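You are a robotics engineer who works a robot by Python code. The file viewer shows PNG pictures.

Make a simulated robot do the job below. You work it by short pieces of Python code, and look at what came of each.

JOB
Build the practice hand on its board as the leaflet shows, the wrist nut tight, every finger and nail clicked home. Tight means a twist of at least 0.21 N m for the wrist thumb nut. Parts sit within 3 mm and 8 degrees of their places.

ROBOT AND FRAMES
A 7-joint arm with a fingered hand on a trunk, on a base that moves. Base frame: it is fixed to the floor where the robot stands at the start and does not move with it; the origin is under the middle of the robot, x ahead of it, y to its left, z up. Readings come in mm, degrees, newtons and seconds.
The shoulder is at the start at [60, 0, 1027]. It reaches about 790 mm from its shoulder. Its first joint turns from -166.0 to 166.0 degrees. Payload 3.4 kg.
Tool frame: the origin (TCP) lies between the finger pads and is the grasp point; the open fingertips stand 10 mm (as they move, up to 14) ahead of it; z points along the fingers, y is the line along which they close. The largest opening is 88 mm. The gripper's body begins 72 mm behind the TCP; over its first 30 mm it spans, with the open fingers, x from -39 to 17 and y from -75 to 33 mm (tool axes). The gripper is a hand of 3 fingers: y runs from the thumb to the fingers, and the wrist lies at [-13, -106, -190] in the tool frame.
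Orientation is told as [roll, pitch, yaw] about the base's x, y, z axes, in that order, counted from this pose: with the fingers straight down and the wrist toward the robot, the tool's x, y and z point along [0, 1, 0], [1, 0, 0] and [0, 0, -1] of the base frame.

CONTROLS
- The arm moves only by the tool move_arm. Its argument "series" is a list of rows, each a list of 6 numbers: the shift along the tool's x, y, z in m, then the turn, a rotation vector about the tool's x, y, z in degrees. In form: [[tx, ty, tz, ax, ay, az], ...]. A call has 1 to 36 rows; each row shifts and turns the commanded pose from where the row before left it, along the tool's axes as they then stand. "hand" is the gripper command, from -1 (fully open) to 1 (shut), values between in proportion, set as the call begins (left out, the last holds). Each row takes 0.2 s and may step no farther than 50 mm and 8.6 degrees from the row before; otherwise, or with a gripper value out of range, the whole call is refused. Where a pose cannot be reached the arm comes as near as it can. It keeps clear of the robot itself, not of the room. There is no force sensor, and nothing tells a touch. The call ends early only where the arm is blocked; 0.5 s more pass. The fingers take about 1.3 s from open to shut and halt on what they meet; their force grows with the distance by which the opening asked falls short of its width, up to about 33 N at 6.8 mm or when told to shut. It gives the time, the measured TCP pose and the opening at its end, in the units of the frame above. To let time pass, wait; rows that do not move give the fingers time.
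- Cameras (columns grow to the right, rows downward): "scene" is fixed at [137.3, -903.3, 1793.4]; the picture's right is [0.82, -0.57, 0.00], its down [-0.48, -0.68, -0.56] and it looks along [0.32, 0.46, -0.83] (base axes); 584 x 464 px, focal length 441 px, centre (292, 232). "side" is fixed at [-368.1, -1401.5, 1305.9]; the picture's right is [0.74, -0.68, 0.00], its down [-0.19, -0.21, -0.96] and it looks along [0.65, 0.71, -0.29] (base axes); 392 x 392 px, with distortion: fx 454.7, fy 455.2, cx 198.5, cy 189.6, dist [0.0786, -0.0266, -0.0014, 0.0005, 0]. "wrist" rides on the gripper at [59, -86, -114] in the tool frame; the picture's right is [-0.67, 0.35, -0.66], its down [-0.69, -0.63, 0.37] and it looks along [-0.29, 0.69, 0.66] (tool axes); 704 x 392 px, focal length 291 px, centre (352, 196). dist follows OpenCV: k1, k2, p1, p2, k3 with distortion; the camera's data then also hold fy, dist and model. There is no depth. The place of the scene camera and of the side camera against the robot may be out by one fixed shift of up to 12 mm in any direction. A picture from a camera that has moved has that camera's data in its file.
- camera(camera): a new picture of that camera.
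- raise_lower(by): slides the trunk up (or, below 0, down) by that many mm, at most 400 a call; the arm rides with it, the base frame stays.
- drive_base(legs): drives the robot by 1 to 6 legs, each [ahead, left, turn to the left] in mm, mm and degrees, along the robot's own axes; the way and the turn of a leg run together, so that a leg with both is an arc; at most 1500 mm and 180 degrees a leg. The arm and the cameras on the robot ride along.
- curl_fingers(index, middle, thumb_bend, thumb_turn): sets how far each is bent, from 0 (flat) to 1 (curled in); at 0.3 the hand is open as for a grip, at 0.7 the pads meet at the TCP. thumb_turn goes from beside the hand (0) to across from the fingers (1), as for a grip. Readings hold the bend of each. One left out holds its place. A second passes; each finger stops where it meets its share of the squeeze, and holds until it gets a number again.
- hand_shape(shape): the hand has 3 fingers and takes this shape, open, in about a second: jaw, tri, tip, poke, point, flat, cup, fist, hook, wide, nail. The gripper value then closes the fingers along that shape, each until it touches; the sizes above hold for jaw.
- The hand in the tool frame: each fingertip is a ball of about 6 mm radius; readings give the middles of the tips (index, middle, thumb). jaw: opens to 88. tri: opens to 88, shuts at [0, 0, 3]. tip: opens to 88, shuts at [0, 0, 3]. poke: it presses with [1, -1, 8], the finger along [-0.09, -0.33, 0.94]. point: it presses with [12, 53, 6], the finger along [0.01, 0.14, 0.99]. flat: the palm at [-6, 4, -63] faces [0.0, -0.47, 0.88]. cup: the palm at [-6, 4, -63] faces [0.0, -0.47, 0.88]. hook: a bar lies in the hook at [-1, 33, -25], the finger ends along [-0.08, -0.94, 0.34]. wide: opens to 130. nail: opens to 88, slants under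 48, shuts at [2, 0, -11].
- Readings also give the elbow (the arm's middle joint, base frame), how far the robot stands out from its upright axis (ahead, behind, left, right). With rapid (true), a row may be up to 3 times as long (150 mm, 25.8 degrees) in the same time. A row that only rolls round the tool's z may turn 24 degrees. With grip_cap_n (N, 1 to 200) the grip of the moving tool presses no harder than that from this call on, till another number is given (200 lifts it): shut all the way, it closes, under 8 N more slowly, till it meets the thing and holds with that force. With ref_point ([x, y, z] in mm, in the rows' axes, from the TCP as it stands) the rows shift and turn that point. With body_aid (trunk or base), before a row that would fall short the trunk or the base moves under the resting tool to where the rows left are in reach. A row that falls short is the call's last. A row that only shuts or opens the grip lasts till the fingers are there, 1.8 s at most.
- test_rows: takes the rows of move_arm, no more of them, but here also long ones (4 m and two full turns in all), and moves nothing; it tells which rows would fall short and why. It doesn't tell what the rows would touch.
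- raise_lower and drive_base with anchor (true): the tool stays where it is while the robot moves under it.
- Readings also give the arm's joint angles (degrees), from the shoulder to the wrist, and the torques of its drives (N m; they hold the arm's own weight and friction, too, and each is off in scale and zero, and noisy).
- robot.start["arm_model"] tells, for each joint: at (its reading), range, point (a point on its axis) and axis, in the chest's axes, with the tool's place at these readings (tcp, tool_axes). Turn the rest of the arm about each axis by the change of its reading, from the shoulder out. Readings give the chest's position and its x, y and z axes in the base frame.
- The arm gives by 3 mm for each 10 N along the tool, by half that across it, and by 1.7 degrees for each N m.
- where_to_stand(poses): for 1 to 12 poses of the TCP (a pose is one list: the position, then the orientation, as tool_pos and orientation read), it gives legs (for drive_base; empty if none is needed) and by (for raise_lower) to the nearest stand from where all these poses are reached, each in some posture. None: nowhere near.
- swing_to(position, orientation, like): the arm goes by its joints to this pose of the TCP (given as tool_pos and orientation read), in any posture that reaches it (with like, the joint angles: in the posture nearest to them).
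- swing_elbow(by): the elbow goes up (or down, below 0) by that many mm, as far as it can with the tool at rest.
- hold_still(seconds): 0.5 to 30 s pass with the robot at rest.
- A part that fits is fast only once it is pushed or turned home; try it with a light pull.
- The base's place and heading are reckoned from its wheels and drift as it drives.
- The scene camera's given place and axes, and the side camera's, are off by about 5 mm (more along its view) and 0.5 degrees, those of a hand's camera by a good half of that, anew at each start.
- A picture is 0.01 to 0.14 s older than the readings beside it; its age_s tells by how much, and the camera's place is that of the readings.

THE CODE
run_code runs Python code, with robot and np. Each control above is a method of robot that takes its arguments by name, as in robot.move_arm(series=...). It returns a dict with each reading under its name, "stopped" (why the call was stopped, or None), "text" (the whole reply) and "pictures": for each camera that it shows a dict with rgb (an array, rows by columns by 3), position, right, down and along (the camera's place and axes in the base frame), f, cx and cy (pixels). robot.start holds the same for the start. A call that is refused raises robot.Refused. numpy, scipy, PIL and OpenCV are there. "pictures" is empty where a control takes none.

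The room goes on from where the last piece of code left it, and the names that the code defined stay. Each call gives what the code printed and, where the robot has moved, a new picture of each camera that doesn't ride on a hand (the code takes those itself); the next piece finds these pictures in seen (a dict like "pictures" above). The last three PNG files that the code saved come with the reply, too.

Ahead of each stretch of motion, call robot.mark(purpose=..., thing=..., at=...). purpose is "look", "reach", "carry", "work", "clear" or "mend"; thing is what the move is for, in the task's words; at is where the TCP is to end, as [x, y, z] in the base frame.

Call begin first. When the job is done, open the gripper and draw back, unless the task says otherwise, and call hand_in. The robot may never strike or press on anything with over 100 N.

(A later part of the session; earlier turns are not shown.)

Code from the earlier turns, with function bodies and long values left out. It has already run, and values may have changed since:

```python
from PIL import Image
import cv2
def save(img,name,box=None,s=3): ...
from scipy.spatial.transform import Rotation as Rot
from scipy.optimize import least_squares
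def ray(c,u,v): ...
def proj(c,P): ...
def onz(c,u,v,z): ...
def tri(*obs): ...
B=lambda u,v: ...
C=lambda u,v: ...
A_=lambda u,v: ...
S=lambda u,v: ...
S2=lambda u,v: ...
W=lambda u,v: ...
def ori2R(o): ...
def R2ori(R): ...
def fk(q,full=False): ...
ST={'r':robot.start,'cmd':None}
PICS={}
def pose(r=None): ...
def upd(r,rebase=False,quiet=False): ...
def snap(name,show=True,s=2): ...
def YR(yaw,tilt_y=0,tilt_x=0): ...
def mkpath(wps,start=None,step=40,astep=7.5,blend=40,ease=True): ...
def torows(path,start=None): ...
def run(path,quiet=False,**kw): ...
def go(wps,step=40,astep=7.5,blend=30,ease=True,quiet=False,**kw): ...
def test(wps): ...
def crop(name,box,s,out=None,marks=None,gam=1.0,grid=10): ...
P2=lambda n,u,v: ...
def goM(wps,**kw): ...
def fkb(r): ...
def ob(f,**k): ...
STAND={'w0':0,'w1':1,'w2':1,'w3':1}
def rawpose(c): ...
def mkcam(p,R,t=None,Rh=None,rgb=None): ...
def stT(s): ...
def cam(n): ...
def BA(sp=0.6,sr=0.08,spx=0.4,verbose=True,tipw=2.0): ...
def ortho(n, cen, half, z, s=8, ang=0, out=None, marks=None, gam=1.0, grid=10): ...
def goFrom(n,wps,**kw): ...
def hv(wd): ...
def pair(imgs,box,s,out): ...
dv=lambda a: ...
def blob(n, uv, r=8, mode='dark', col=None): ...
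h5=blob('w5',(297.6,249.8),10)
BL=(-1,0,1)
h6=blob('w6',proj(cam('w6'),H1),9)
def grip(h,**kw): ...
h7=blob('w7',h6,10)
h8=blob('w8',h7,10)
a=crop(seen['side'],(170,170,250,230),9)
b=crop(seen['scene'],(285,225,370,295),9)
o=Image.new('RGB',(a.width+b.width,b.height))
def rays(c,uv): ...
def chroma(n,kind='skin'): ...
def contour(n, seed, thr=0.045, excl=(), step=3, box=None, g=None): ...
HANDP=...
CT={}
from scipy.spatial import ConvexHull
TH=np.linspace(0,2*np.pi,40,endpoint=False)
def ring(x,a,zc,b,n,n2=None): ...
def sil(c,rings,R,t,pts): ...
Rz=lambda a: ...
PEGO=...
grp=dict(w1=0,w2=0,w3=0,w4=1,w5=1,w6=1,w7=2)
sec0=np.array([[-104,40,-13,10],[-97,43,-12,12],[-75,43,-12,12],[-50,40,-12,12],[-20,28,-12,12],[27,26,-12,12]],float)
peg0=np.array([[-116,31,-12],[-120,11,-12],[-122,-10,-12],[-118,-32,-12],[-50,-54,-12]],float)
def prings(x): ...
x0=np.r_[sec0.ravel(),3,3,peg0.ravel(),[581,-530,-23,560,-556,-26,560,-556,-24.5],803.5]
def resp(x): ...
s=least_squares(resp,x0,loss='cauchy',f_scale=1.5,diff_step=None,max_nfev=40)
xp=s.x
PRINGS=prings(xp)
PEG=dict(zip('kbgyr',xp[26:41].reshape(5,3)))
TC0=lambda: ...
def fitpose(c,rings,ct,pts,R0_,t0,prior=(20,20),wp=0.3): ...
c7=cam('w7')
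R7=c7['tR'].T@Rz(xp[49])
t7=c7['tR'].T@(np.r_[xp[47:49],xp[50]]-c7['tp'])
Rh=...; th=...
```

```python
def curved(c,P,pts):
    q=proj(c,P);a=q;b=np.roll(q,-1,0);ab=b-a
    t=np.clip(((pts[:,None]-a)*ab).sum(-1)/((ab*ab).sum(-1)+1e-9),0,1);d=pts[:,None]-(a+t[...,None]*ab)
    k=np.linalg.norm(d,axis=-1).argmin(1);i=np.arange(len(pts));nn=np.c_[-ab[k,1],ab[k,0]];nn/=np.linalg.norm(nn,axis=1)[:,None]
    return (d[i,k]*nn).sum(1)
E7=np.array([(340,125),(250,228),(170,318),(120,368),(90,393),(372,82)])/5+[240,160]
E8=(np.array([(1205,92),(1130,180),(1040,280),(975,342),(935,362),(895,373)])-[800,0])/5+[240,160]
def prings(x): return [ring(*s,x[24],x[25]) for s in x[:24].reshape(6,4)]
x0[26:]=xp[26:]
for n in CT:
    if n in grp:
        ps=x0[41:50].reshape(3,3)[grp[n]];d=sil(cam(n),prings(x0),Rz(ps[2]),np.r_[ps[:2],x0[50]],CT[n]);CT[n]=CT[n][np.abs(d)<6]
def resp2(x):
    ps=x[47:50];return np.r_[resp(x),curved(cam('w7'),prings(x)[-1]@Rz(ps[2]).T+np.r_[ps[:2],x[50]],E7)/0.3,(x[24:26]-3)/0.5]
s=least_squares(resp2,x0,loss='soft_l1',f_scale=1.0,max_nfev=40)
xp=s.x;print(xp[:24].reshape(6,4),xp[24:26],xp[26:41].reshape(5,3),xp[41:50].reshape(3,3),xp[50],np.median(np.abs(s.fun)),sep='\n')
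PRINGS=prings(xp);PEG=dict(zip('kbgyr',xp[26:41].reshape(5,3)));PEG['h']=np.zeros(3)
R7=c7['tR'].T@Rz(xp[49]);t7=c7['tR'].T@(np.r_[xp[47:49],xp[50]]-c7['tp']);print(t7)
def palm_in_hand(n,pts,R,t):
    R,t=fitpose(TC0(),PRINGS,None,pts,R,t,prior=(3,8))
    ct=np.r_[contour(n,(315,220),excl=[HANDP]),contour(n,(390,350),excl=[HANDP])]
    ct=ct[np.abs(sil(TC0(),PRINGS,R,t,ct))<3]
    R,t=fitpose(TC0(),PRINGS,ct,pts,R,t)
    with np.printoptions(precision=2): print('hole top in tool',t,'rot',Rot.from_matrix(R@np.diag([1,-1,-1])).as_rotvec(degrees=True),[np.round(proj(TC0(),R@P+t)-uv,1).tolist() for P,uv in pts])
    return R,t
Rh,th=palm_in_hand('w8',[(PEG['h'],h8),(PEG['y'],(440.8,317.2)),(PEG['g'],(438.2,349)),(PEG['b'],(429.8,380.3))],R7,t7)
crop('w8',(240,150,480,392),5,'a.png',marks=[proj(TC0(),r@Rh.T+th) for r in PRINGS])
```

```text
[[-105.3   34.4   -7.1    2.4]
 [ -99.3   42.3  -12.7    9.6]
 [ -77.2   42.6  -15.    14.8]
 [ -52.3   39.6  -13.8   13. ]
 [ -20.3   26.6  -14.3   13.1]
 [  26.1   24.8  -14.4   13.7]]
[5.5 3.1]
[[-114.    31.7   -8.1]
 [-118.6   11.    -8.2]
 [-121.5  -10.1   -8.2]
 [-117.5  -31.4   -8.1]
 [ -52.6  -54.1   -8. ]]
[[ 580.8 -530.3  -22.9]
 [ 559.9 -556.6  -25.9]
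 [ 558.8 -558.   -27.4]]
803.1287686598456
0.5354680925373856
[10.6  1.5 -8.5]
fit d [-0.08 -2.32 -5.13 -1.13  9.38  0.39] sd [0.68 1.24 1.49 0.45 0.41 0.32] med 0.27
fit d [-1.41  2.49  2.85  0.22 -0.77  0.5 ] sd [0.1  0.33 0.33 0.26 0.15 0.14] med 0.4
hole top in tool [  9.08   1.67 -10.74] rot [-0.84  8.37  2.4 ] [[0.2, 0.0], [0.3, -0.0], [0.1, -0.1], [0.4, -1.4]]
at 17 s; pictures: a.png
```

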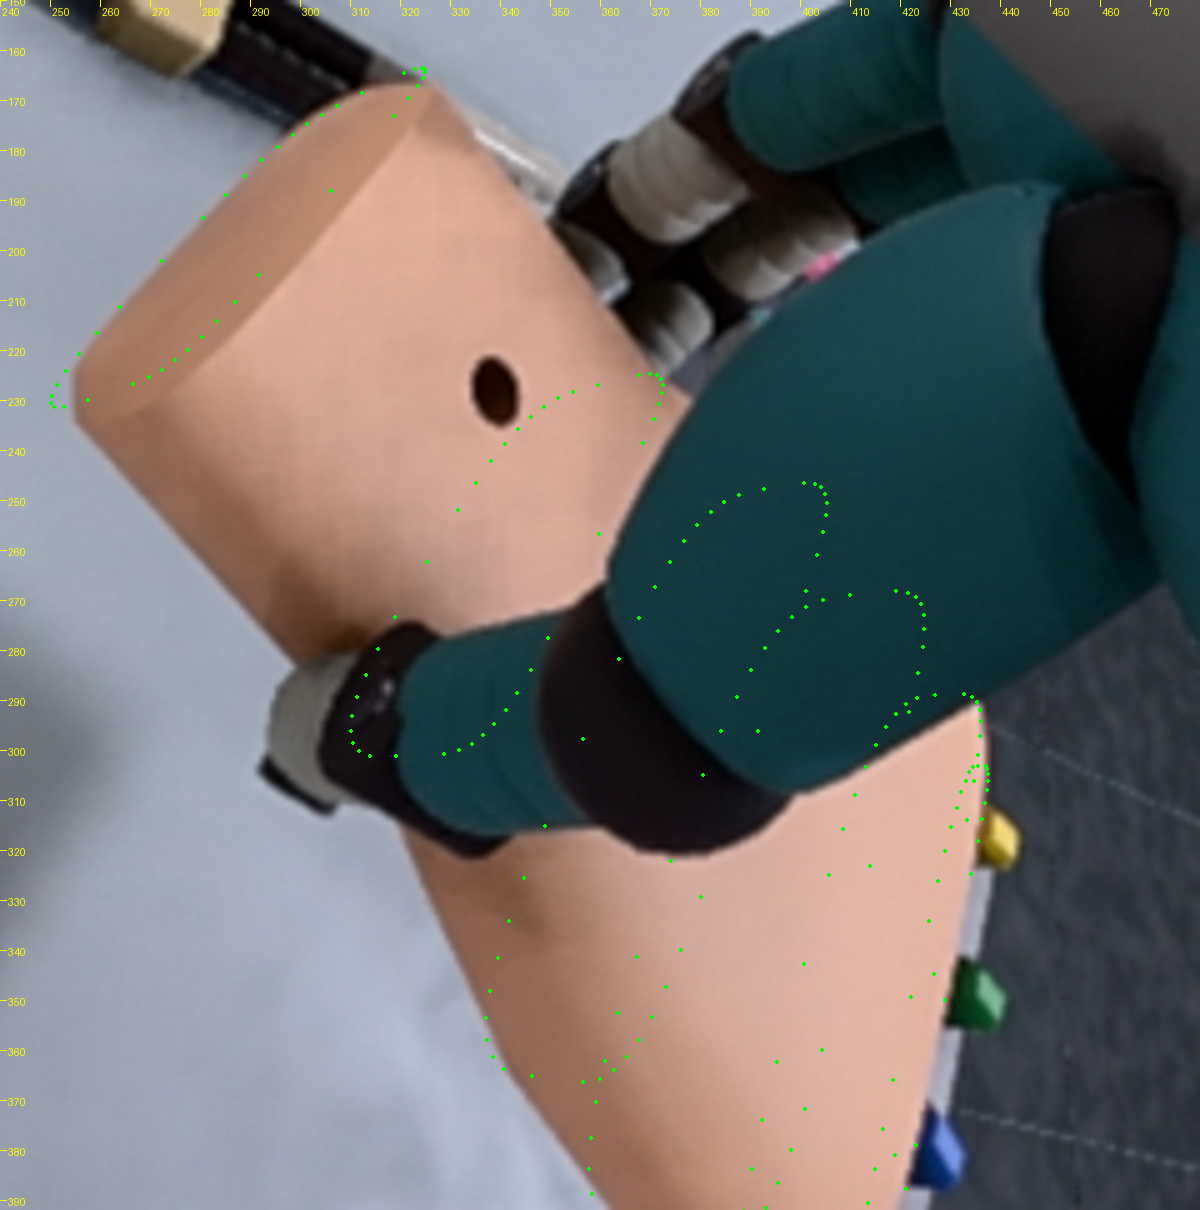

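```python
from scipy.ndimage import map_coordinates,gaussian_filter
TH=np.linspace(0,2*np.pi,72,endpoint=False)
def snapedge(n,pts,nrm,ch,w=3.0,sign=0,sig=0.5):
    g=gaussian_filter(ch,sig);s=np.linspace(-w,w,int(w*20)+1);out=[]
    for p,k in zip(pts,nrm):
        tt=np.array([-k[1],k[0]]);pr=0
        for o in(-1,0,1):
            q=p+o*tt+s[:,None]*k-0.5;pr=pr+map_coordinates(g,[q[:,1],q[:,0]],order=3,mode='nearest',prefilter=False)
        d=np.gradient(pr,s);d=np.abs(d) if sign==0 else d*sign;i=d.argmax()
        out.append(p+k*s[i] if 1<i<len(s)-2 else [np.nan,np.nan])
    return np.array(out)
def poly(n,pts,ch='lum',sp=4,w=2.5,sign=0):
    pts=np.array(pts,float);L=np.r_[0,np.cumsum(np.linalg.norm(np.diff(pts,axis=0),axis=1))];s=np.arange(0,L[-1],sp)
    f=lambda s:np.c_[np.interp(s,L,pts[:,0]),np.interp(s,L,pts[:,1])]
    P=f(s);t=f(s+2)-f(s-2);t/=np.linalg.norm(t,axis=1)[:,None]
    a=np.asarray(PICS[n]['rgb']).astype(float);c={'lum':a.sum(-1),'rb':a[...,0]-a[...,2],'b':a[...,2],'r':a[...,0]}[ch] if isinstance(ch,str) else a@np.array(ch,float)
    o=snapedge(n,P,np.c_[-t[:,1],t[:,0]],c,w,sign);return o[~np.isnan(o[:,0])]
f7=lambda l:np.array(l)/5+[240,160];f8=lambda l:(np.array(l)-[800,0])/5+[240,160]
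ED={}
ED['w7']=dict(end=poly('w7',f7([(372,82),(340,125),(250,228),(170,318),(120,368)])),
  sil=np.r_[poly('w7',f7([(400,60),(520,180),(640,305)]),'rb'),poly('w7',f7([(65,425),(270,610)]),'rb'),poly('w7',f7([(70,335),(150,250),(250,140),(310,78)]),'rb')])
ED['w8']=dict(end=poly('w8',f8([(1205,92),(1130,180),(1040,280),(975,342)])),
  sil=np.r_[poly('w8',f8([(1250,50),(1350,182),(1450,322)]),'rb'),poly('w8',f8([(890,388),(1080,598)]),'rb'),poly('w8',f8([(885,298),(950,220),(1030,142),(1110,75),(1165,45),(1210,33)]),'rb')])
f3=lambda l:np.array(l)/5+[140,165]
ED['w3']=dict(end=poly('w3',f3([(340,75),(200,192),(70,300)]),w=1.5),sil=np.r_[poly('w3',f3([(380,70),(595,250)]),'rb'),poly('w3',f3([(65,358),(315,565)]),'rb')])
f2=lambda l:np.array(l)/6+[60,75]
ED['w2']=dict(sil=np.r_[poly('w2',f2([(725,190),(840,80)]),'rb'),poly('w2',f2([(900,75),(1000,140),(1075,200)]),'rb'),poly('w2',f2([(1095,270),(1015,390)]),'rb')])
ED['w5']=dict(end=poly('w5',np.array([(560,412),(520,460),(478,505)])/2),sil=np.r_[poly('w5',np.array([(575,400),(662,480)])/2,'rb'),poly('w5',np.array([(452,538),(548,620)])/2,'rb'),poly('w5',np.array([(452,502),(495,455),(538,408)])/2,'rb')])
PEGO['h']['w8']=h8;PEGO['y']['w8']=(440.8,317.2);PEGO['g']['w8']=(438.2,349);PEGO['b']['w8']=(429.6,380.0)
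y0=np.r_[[-20,26.6,-12,12],[26,25,-12,12],3,3,xp[26:51],th,[-0.8,8.4,2.4]]
Rin=lambda v:Rot.from_rotvec(np.radians(v)).as_matrix()@np.diag([1,-1,-1.])
def wr(y): return [ring(-22,*y[1:4],y[8],y[9]),ring(*y[4:8],y[8],y[9])]
def resw(y):
    rg=wr(y);pg=dict(zip('kbgyr',y[10:25].reshape(5,3)));pg['h']=np.zeros(3);ps=y[25:34].reshape(3,3);r=[]
    for n in list(grp)+['w8']:
        if n=='w8': c,R,t=TC0(),Rin(y[38:41]),y[35:38]
        else: c,R,t=cam(n),Rz(ps[grp[n],2]),np.r_[ps[grp[n],:2],y[34]]
        e=ED.get(n,{})
        if 'sil' in e: r.append(sil(c,rg,R,t,e['sil'])/0.7)
        if 'end' in e: r.append(curved(c,rg[1]@R.T+t,e['end'])/0.5)
        for k,o in PEGO.items():
            if n in o: r.append((proj(c,R@pg[k]+t)-o[n])/0.25)
    r.append((y[:10]-y0[:10])/3);r.append((y[12:25:3]-y[12:25:3].mean())/0.2);r.append([(y[2]+y[3])/0.5,(y[6]+y[7])/0.5])
    return np.concatenate(r)
s=least_squares(resw,y0,loss='soft_l1',f_scale=1.5,max_nfev=60);yw=s.x
with np.printoptions(precision=2): print(yw[:10],yw[10:25].reshape(5,3),yw[25:35],yw[35:],np.sqrt(np.diag(np.linalg.inv(s.jac.T@s.jac)))[35:],np.median(np.abs(s.fun)),sep='\n')
WR=wr(yw);Rh,th=Rin(yw[38:41]),yw[35:38];PEG=dict(zip('kbgyr',yw[10:25].reshape(5,3)));PEG['h']=np.zeros(3)
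crop('w8',(240,150,400,310),7,'a.png',marks=[proj(TC0(),r@Rh.T+th) for r in WR]+[(v,(255,0,0)) for v in ED['w8'].values()])
crop('w7',(240,150,400,310),7,'b.png',marks=[proj(c7,r@Rz(yw[33]).T+np.r_[yw[31:33],yw[34]]) for r in WR]+[(v,(255,0,0)) for v in ED['w7'].values()])
```

```text
[-20.    28.01 -14.92  14.97  25.57  25.38 -14.49  18.38   3.32   1.86]
[[-113.35   35.74   -7.98]
 [-118.51   15.48   -8.28]
 [-122.19   -5.76   -8.19]
 [-118.75  -27.31   -8.17]
 [ -54.88  -52.15   -7.86]]
[ 581.19 -530.58  -20.93  559.48 -556.64  -23.61  558.53 -558.28  -25.34  802.75]
[ 8.64  3.14 -9.09 -1.05  7.98  0.86]
[0.17 0.32 0.39 0.39 0.12 0.17]
0.5726919377145684
at 17 s; pictures: a.png, b.png
```

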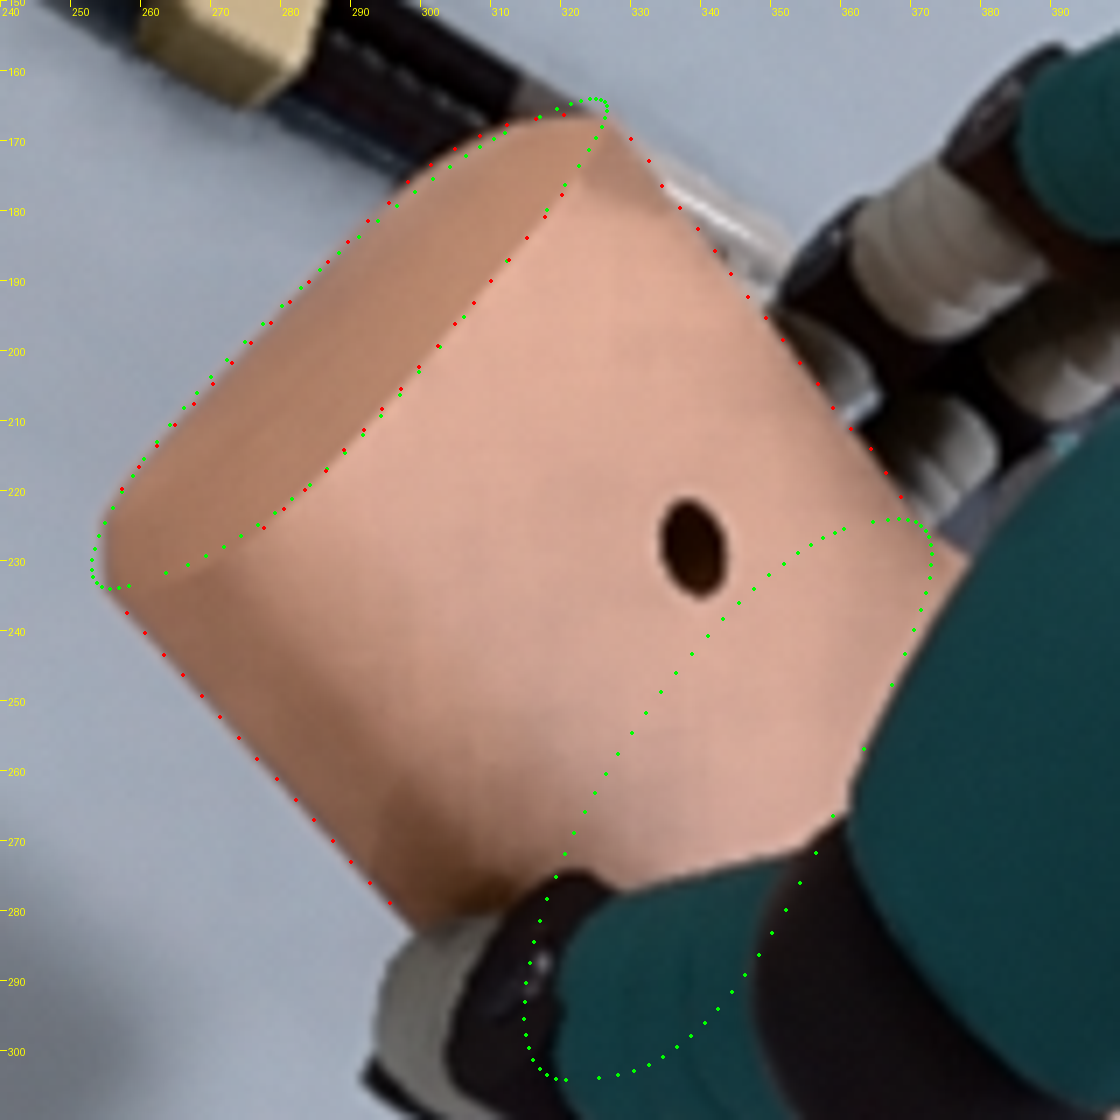

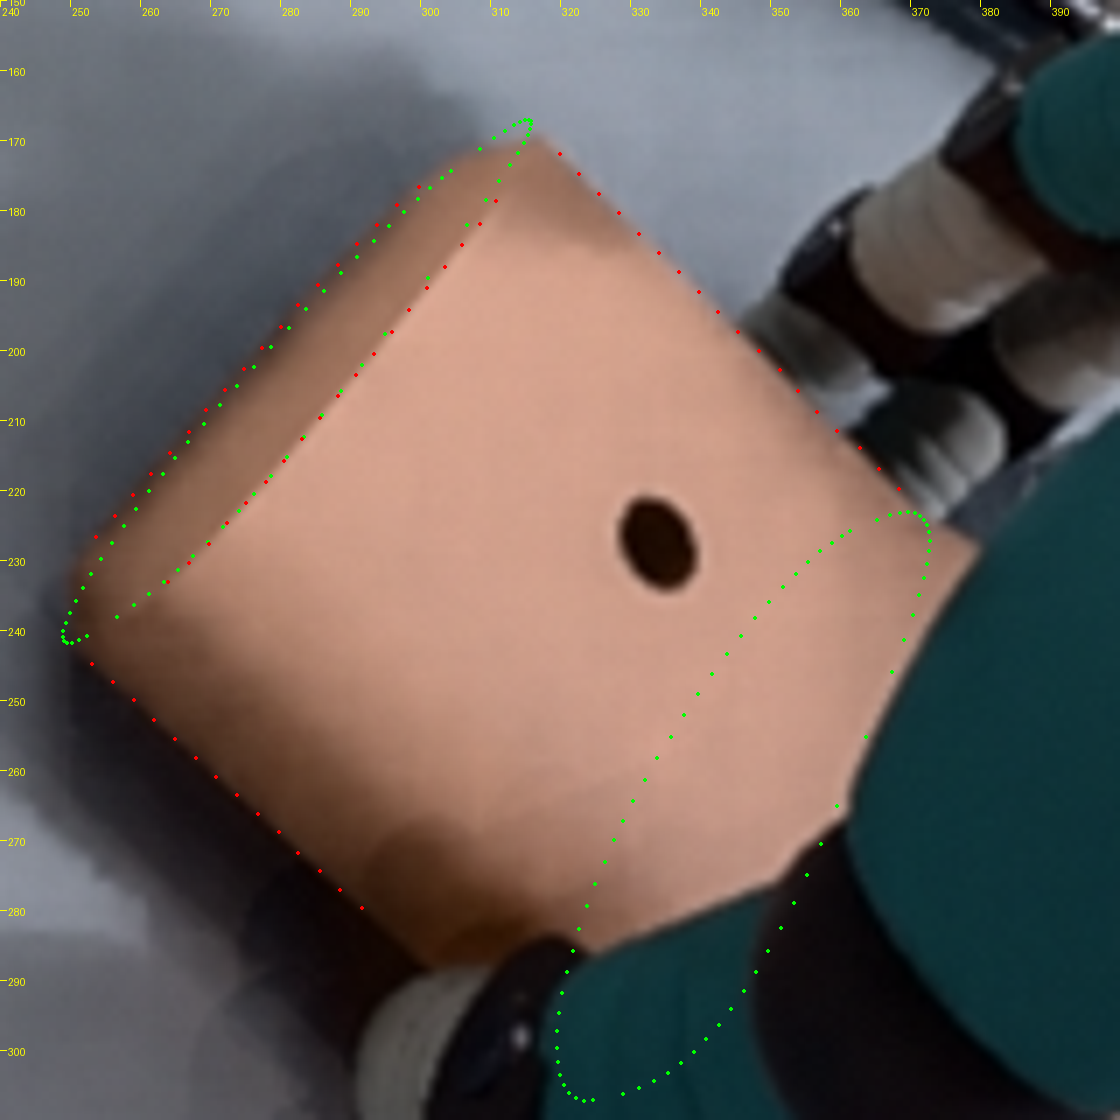

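```python
ED['w8']['sil']=np.r_[ED['w8']['sil'],poly('w8',f8([(873,325),(874,360)]),'rb',sp=2)]
y0=np.r_[[-20,26.6,-12,12],[26,25,-12,12],3,3,xp[26:51],th,[-0.8,8.4,2.4],0,0]
def wr(y):
    a,b=ring(-22,*y[1:4],y[8],y[9]),ring(*y[4:8],y[8],y[9]);b[:,0]+=y[41]*(b[:,2]-y[6]);a[:,1]+=y[42];b[:,1]+=y[42];return [a,b]
def resw(y):
    rg=wr(y);pg=dict(zip('kbgyr',y[10:25].reshape(5,3)));pg['h']=np.zeros(3);ps=y[25:34].reshape(3,3);r=[]
    for n in list(grp)+['w8']:
        if n=='w8': c,R,t=TC0(),Rin(y[38:41]),y[35:38]
        else: c,R,t=cam(n),Rz(ps[grp[n],2]),np.r_[ps[grp[n],:2],y[34]]
        e=ED.get(n,{})
        if 'sil' in e: r.append(sil(c,rg,R,t,e['sil'])/0.7)
        if 'end' in e: r.append(curved(c,rg[1]@R.T+t,e['end'])/0.5)
        for k,o in PEGO.items():
            if n in o: r.append((proj(c,R@pg[k]+t)-o[n])/0.25)
    r.append((y[:10]-y0[:10])/3);r.append((y[12:25:3]-y[12:25:3].mean())/0.2);r.append([y[41]/0.5,y[42]/3])
    return np.concatenate(r)
s=least_squares(resw,y0,loss='soft_l1',f_scale=1.5,max_nfev=60);yw=s.x
with np.printoptions(precision=2): print(yw[:10],yw[10:25].reshape(5,3),yw[25:35],yw[35:],np.sqrt(np.diag(np.linalg.inv(s.jac.T@s.jac)))[35:],np.median(np.abs(s.fun)),sep='\n')
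WR=wr(yw);Rh,th=Rin(yw[38:41]),yw[35:38];PEG=dict(zip('kbgyr',yw[10:25].reshape(5,3)));PEG['h']=np.zeros(3)
crop('w8',(240,150,400,310),7,'a.png',marks=[proj(TC0(),r@Rh.T+th) for r in WR]+[(v,(255,0,0)) for v in ED['w8'].values()])
crop('w7',(240,150,400,310),7,'b.png',marks=[proj(c7,r@Rz(yw[33]).T+np.r_[yw[31:33],yw[34]]) for r in WR]+[(v,(255,0,0)) for v in ED['w7'].values()])
```

```text
code24:6: RuntimeWarning: divide by zero encountered in power
  return np.c_[np.full(len(TH),x),a*np.sign(c)*np.abs(c)**e,zc+b*np.sign(s)*np.abs(s)**e]
code24:6: RuntimeWarning: invalid value encountered in multiply
  return np.c_[np.full(len(TH),x),a*np.sign(c)*np.abs(c)**e,zc+b*np.sign(s)*np.abs(s)**e]
Traceback (most recent call last):
  File "code27", line 18, in <module>
    s=least_squares(resw,y0,loss='soft_l1',f_scale=1.5,max_nfev=60);yw=s.x
  File "code27", line 12, in resw
    if 'sil' in e: r.append(sil(c,rg,R,t,e['sil'])/0.7)
                            ~~~^^^^^^^^^^^^^^^^^^^
  File "code24", line 10, in sil
    eq=ConvexHull(np.r_[a,b]).equations
       ~~~~~~~~~~^^^^^^^^^^^^
ValueError: Points cannot contain NaN
at 17 s; pictures: none, as the robot has not moved
```

```python
lo=np.full(len(y0),-np.inf);hi=-lo;lo[8:10]=1.8;hi[8:10]=6
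s=least_squares(resw,y0,loss='soft_l1',f_scale=1.5,max_nfev=80,bounds=(lo,hi),x_scale='jac');yw=s.x
with np.printoptions(precision=2): print(yw[:10],yw[10:25].reshape(5,3),yw[25:35],yw[35:],np.sqrt(np.diag(np.linalg.inv(s.jac.T@s.jac)))[35:],np.median(np.abs(s.fun)),sep='\n')
WR=wr(yw);Rh,th=Rin(yw[38:41]),yw[35:38];PEG=dict(zip('kbgyr',yw[10:25].reshape(5,3)));PEG['h']=np.zeros(3)
crop('w8',(240,150,400,310),7,'a.png',marks=[proj(TC0(),r@Rh.T+th) for r in WR]+[(v,(255,0,0)) for v in ED['w8'].values()])
crop('w7',(240,150,400,310),7,'b.png',marks=[proj(c7,r@Rz(yw[33]).T+np.r_[yw[31:33],yw[34]]) for r in WR]+[(v,(255,0,0)) for v in ED['w7'].values()])
```

```text
[-20.    26.97 -12.66  13.27  25.54  26.08 -12.02  11.73   3.78   2.99]
[[-113.77   32.25   -8.01]
 [-118.48   11.76   -8.23]
 [-121.56   -9.51   -8.12]
 [-117.56  -30.88   -8.09]
 [ -52.87  -53.82   -7.93]]
[ 580.71 -530.11  -22.53  559.93 -556.41  -25.46  559.11 -558.    -27.09  803.26]
[  9.07   2.05 -10.5   -0.69   8.37   2.35  -0.12   0.16]
[0.14 0.29 0.37 0.36 0.12 0.14 0.01 0.19]
0.233696041828994
at 17 s; pictures: a.png, b.png
```

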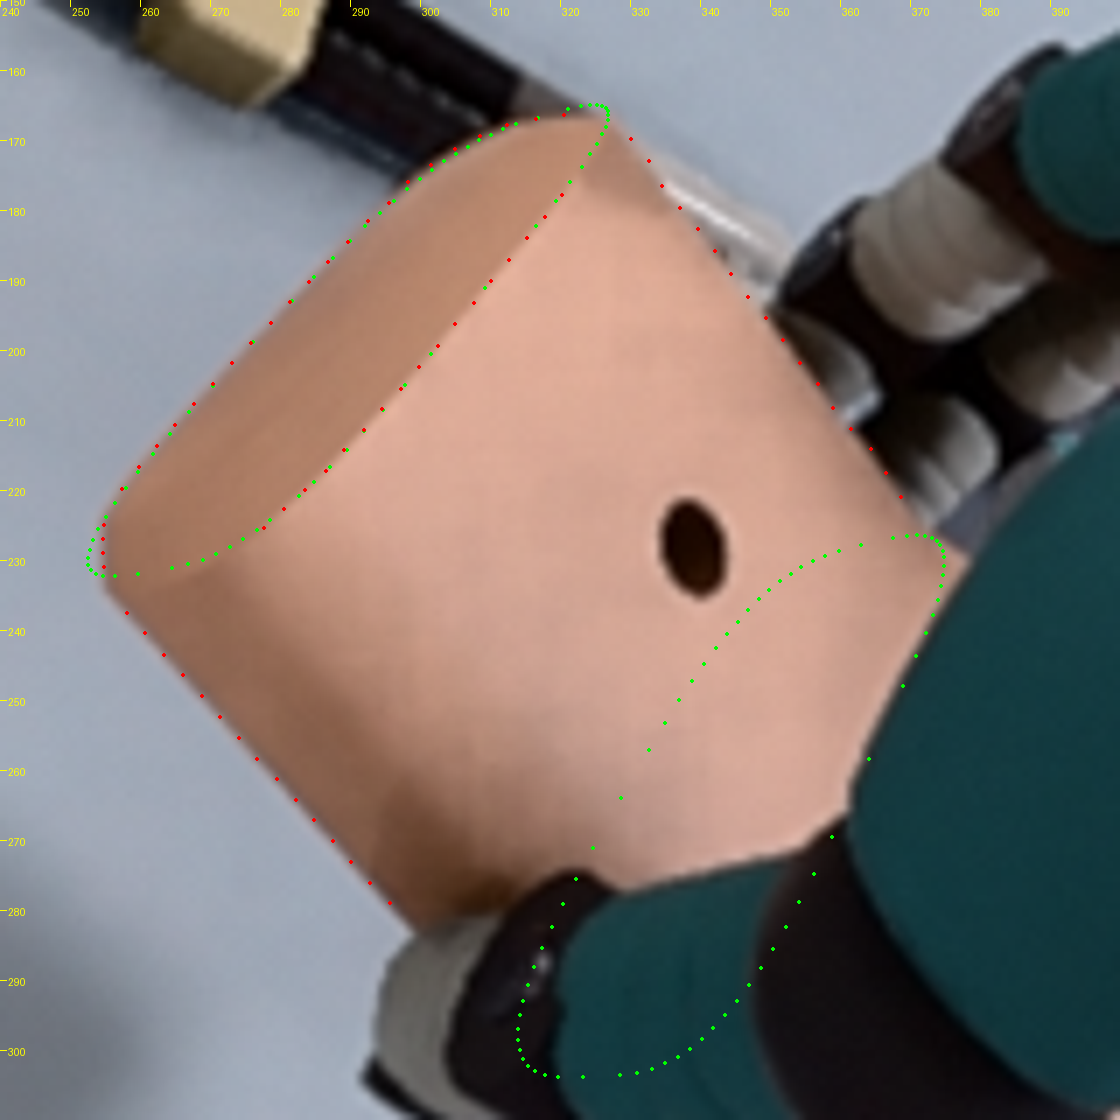

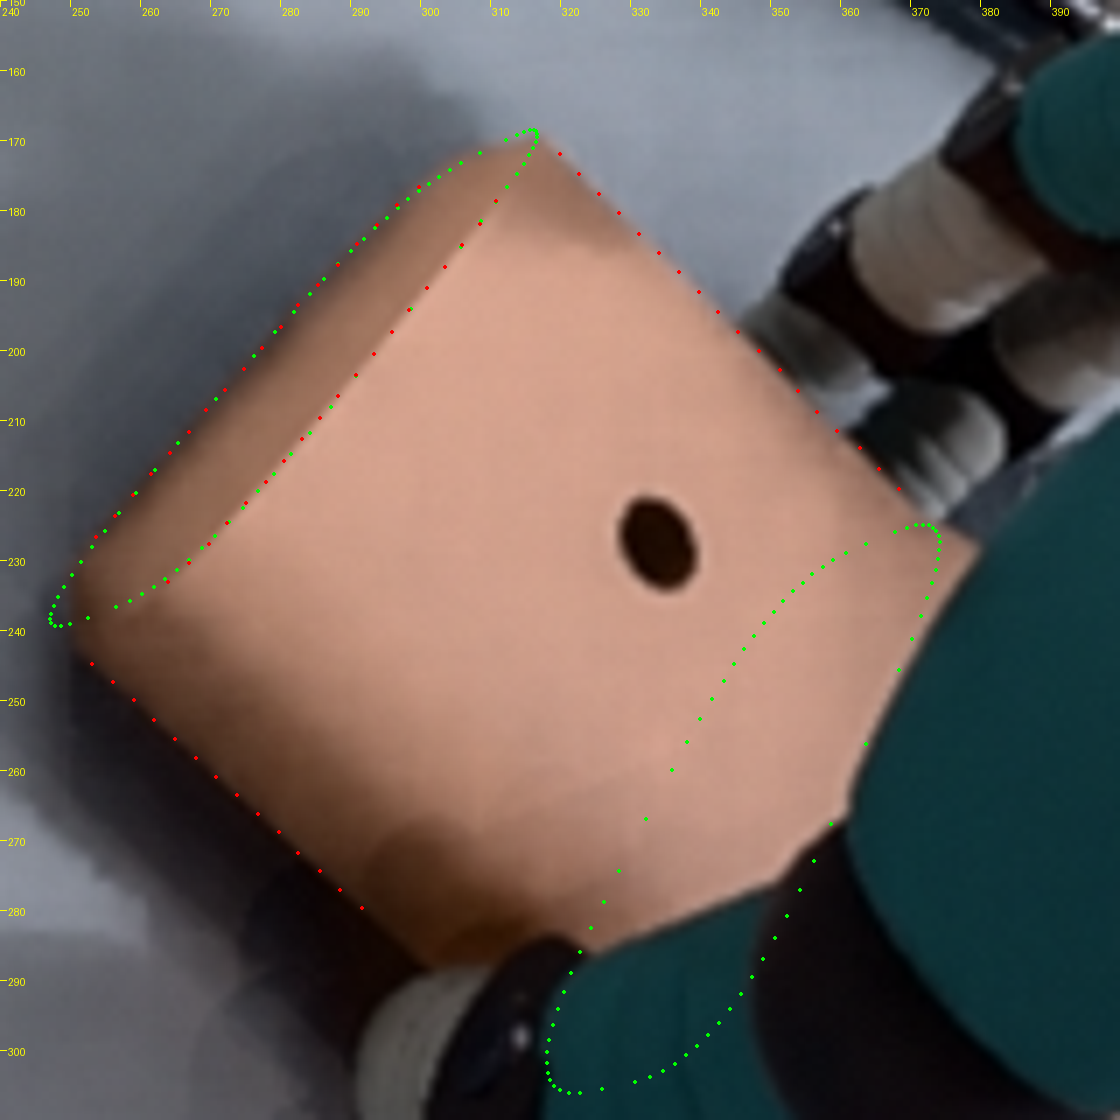

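```python
PEGP={k:v.copy() for k,v in PEG.items()}
def toolfor(Rw,pw,Rh,th):
    R=Rw@Rh.T; return pw-R@th,R
robot.mark(purpose='carry',thing='palm of the practice hand',at=[597,45,812])
_,Rt=toolfor(Rz(-15),np.zeros(3),Rh,th)
goFrom('w8',[([520,-505,960],Rt),([505,-400,970],Rt)],step=35,blend=25)
r=upd(robot.drive_base(legs=[[8,100,0]]),True)
_,Rt=toolfor(Rz(-4),np.zeros(3),Rh,th)
test([([490,0,960],Rt),([540,45,900],Rt),([597,45,810],Rt)])
go([([495,-100,970],Rt),([490,0,955],Rt)],step=40,blend=30)
c=snap('w9');STAND['w9']=2
print(blob('w9',h8,10),h8,ST['r']['fingertips'])
```

```text
t 18.5 pos [505.4, -398.7, 970.6] ori [-8.2, 0.8, -102.3] w 38.3 stop None | cmd [ 505. -400.  970.] [  -8.4    0.9 -102.7]
   q [-36.3, 17.5, -54.1, 106.8, -24.2, 69.2, 92.5] tq [0.2, -5.56, -1.69, -5.74, -0.52, 0.34, -0.09] chest [114.5, -228.5, 1026.8]
t 19.9 pos [512.6, -299.5, 969.4] ori [-8.3, 0.8, -102.3] w 38.3 stop None | cmd [ 512.6 -299.5  969.4] [  -8.3    0.8 -102.3]
   q [-36.2, 17.6, -54.0, 106.7, -24.1, 69.2, 92.4] tq [-0.2, -6.13, -1.95, -5.39, -0.57, 0.24, -0.06] chest [121.9, -129.5, 1027.0]
every row is in reach
fingertips at the last pose, as now bent (base frame): [[599.0, 17.0, 806.0], [587.0, 16.0, 808.0], [597.0, 76.0, 808.0]]
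t 23.3 pos [490.7, 0.7, 954.8] ori [-8.4, 0.8, -91.6] w 38.2 stop None | cmd [490.   0. 955.] [ -8.4   0.9 -91.7]
   q [-63.4, 20.3, -33.1, 101.0, -15.5, 88.0, 122.5] tq [-0.46, -8.42, -1.55, -4.87, -0.52, 0.5, -0.02] chest [121.8, -129.2, 1027.0]
(343.74, 230.4) (339.09, 228.35) [[3.5, 29.6, 3.1], [-9.3, 29.9, 4.0], [2.2, -30.7, 3.2]]
at 23 s; pictures: scene, side, w9.png
```

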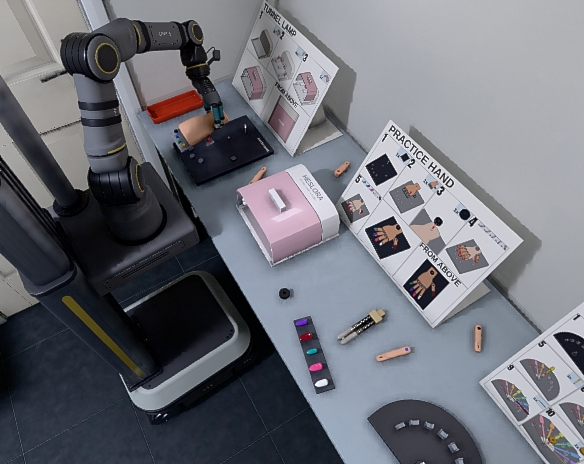

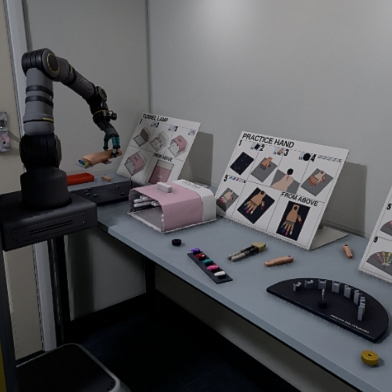

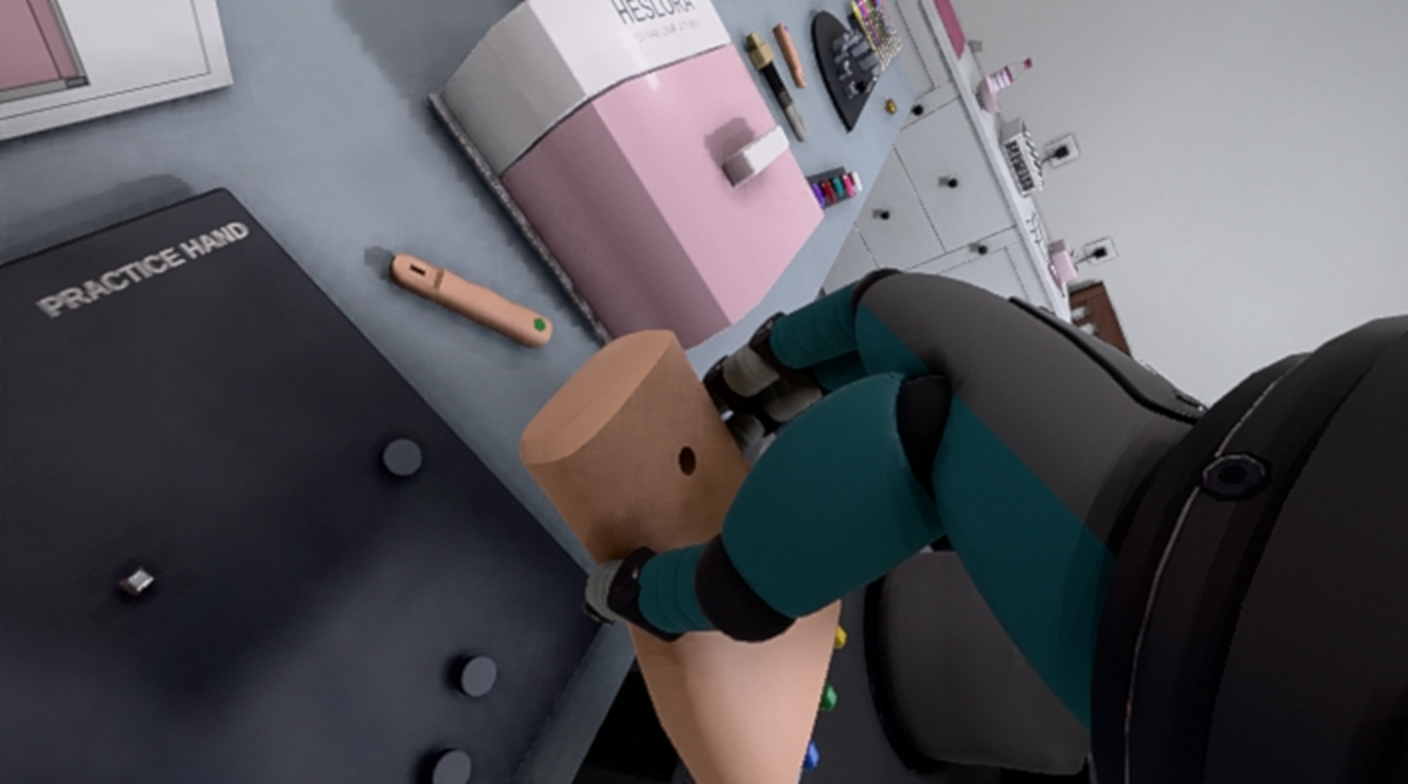

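```python
import time
c=snap('w9b',show=False);STAND['w9b']=2
h9=blob('w9',(343.7,230.4),9);print(h9,blob('w9b',h9,9))
time.sleep(1.0)
r=robot.camera(camera='wrist');print(r['text'])
c=snap('w9c',show=False);STAND['w9c']=2;print(blob('w9c',h9,9))
pair([PICS['w9']['rgb'],PICS['w9c']['rgb']],(380,290,440,392),10,'a.png')
pair([PICS['w9']['rgb'],PICS['w9c']['rgb']],(240,150,400,340),5,'b.png')
crop('w9',(0,80,320,392),4,'c.png',gam=0.6)
```

```text
(343.74, 230.4) (343.75, 230.41)
taken
(343.74, 230.39)
at 23 s; pictures: a.png, b.png, c.png
```

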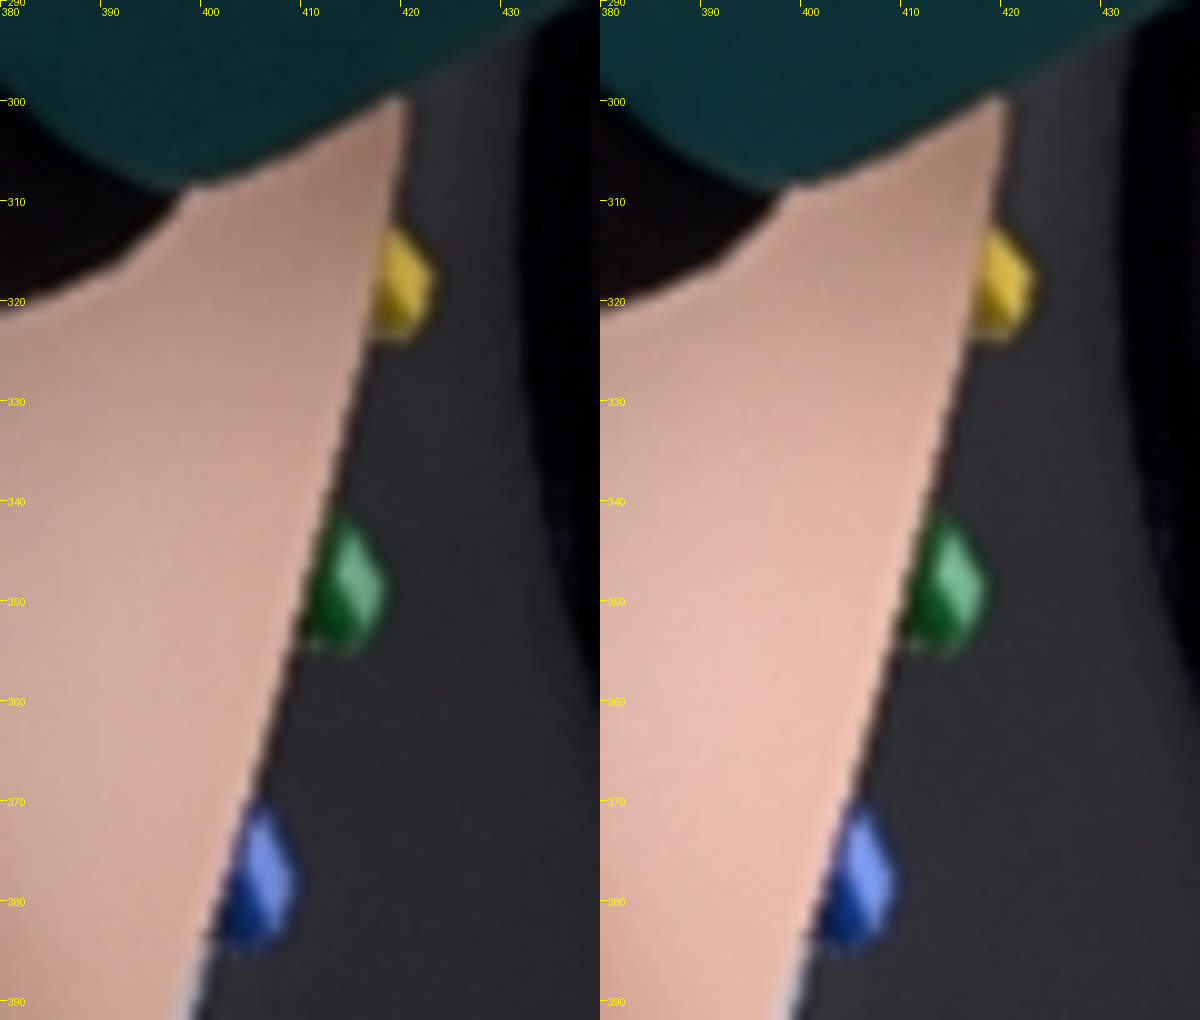

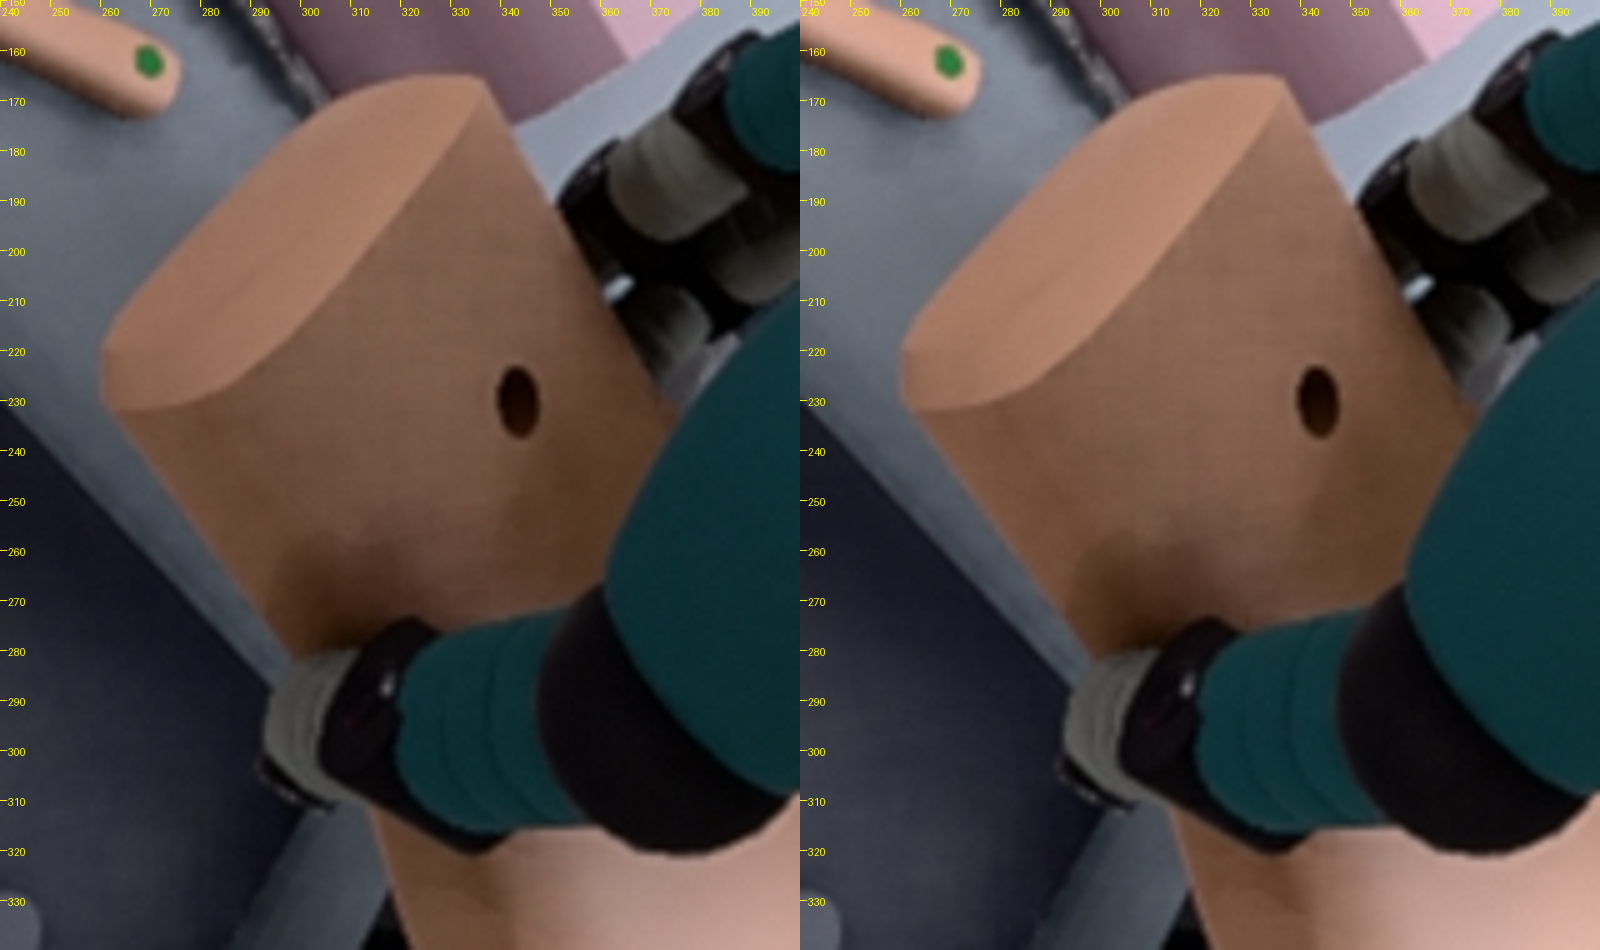

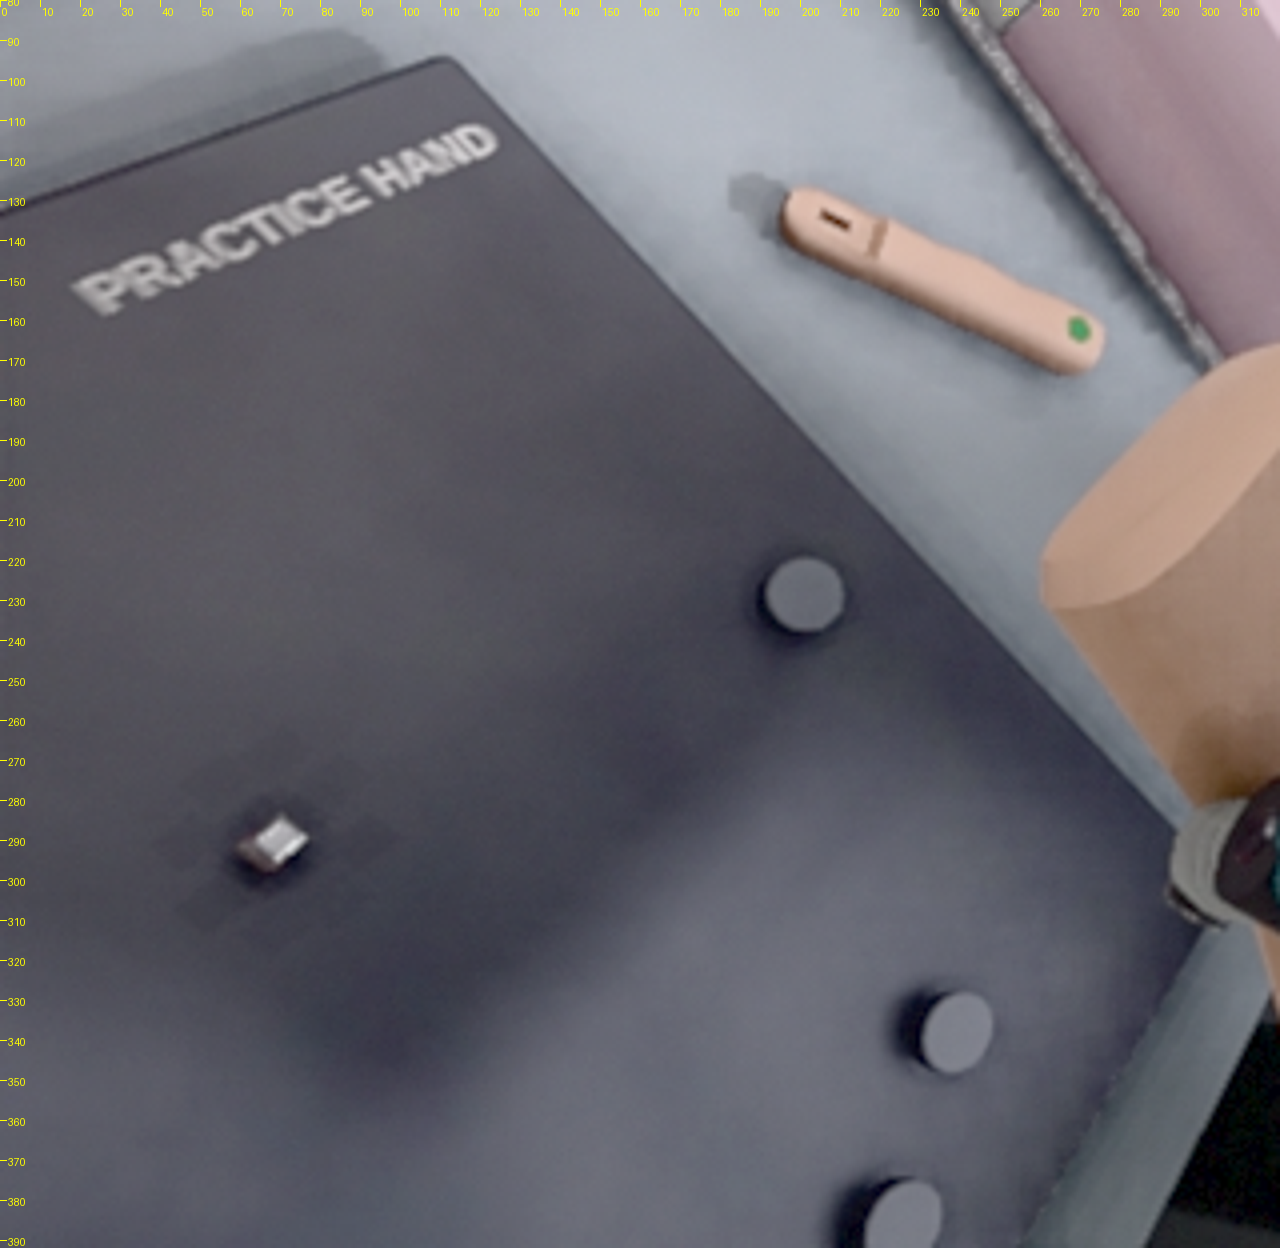

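```python
f9=lambda l:np.array(l)/5+[240,150]
ED['w9']=dict(end=poly('w9c',f9([(470,115),(400,205),(300,318),(230,382),(180,404),(125,409)])),
 sil=np.r_[poly('w9c',f9([(115,325),(200,238),(290,145),(340,103),(400,78),(450,74)]),'rb'),poly('w9c',f9([(120,425),(280,640)]),'rb'),poly('w9c',f9([(495,100),(555,210)]),'rb'),poly('w9c',f9([(101,355),(103,398)]),'rb',sp=2)])
PEGO['h']['w9']=h9;PEGO['y']['w9']=(420.7,317.8);PEGO['g']['w9']=(415.7,348);PEGO['b']['w9']=(406.8,377.0)
y0=np.r_[[-24,26.6,-12,12],[26,25,-12,12],3,3,yw[10:41],0,0,7,2,-12,-1,20,2.4]
def wr(y):
    a,b=ring(-22,*y[1:4],y[8],y[9]),ring(*y[4:8],y[8],y[9])
    for q in(a,b): q[:,2]=np.maximum(q[:,2],y[0]);q[:,1]+=y[42]
    b[:,0]+=y[41]*(b[:,2]-y[6]);return [a,b]
INH=['w8','w9']
def resw(y):
    rg=wr(y);pg=dict(zip('kbgyr',y[10:25].reshape(5,3)));pg['h']=np.zeros(3);ps=y[25:34].reshape(3,3);r=[]
    for n in list(grp)+INH:
        if n=='w8': c,R,t=TC0(),Rin(y[38:41]),y[35:38]
        elif n=='w9': c,R,t=TC0(),Rin(y[46:49]),y[43:46]
        else: c,R,t=cam(n),Rz(ps[grp[n],2]),np.r_[ps[grp[n],:2],y[34]]
        e=ED.get(n,{})
        if 'sil' in e: r.append(sil(c,rg,R,t,e['sil'])/0.7)
        if 'end' in e: r.append(curved(c,rg[1]@R.T+t,e['end'])/0.5)
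        for k,o in PEGO.items():
            if n in o: r.append((proj(c,R@pg[k]+t)-o[n])/0.25)
    r.append((y[:10]-y0[:10])/5);r.append((y[12:22:3]-y[12:22:3].mean())/0.2);r.append([y[41]/0.5,y[42]/3])
    return np.concatenate(r)
y1=y0.copy();y1[2:4]=y1[6:8]=(-14,14)
lo=np.full(len(y0),-np.inf);hi=-lo;lo[8:10]=1.5;hi[8:10]=8
s=least_squares(resw,y1,loss='soft_l1',f_scale=1.5,max_nfev=80,bounds=(lo,hi),x_scale='jac');yw=s.x
with np.printoptions(precision=2): print(yw[:10],yw[10:25].reshape(5,3),yw[25:35],yw[35:],np.sqrt(np.diag(np.linalg.pinv(s.jac.T@s.jac)))[35:],np.median(np.abs(s.fun)),sep='\n')
WR=wr(yw);Rh,th=Rin(yw[46:49]),yw[43:46];PEG=dict(zip('kbgyr',yw[10:25].reshape(5,3)));PEG['h']=np.zeros(3)
crop('w9c',(240,150,400,310),7,'a.png',marks=[proj(TC0(),r@Rh.T+th) for r in WR]+[(v,(255,0,0)) for v in ED['w9'].values()])
c9=cam('w9');print('pin',onz(c9,70.5,289.7,800),'pad',onz(c9,201,228.5,795),'corner',onz(c9,112,93.5,790))
for t in([0,0],[8,0]):
    Rx=Rot.from_euler('y',t[0],degrees=True).as_matrix()@Rh
    test([toolfor(Rz(-4),np.array(p,float),Rx,th) for p in([540,55,900],[605,55,860],[605,55,814])])
```

```text
[-24.73  27.01 -15.91  17.4   25.54  26.46 -14.46  14.33   3.81   1.52]
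[[-113.61   32.34   -8.2 ]
 [-118.41   11.86   -8.33]
 [-121.47   -9.42   -8.32]
 [-117.5   -30.77   -8.28]
 [ -52.8   -53.68   -7.76]]
[ 580.58 -530.    -22.46  560.12 -556.36  -25.43  559.38 -557.86  -26.99  803.53]
[  9.27   1.66 -10.85  -0.84   8.36   2.23  -0.11   0.06   7.08   1.35 -12.19  -1.08  17.04   2.52]
[0.14 0.27 0.35 0.35 0.12 0.13 0.   0.17 0.17 0.31 0.38 0.32 0.12 0.12]
0.2596202915690376
pin [552.8  57.9 800. ] pad [519.7 -27.4 795. ] corner [644.5 -65.8 790. ]
every row is in reach
fingertips at the last pose, as now bent (base frame): [[597.0, 29.0, 800.0], [584.0, 28.0, 803.0], [596.0, 88.0, 802.0]]
every row is in reach
fingertips at the last pose, as now bent (base frame): [[595.0, 29.0, 801.0], [583.0, 28.0, 806.0], [595.0, 88.0, 804.0]]
at 23 s; pictures: scene, side, a.png
```

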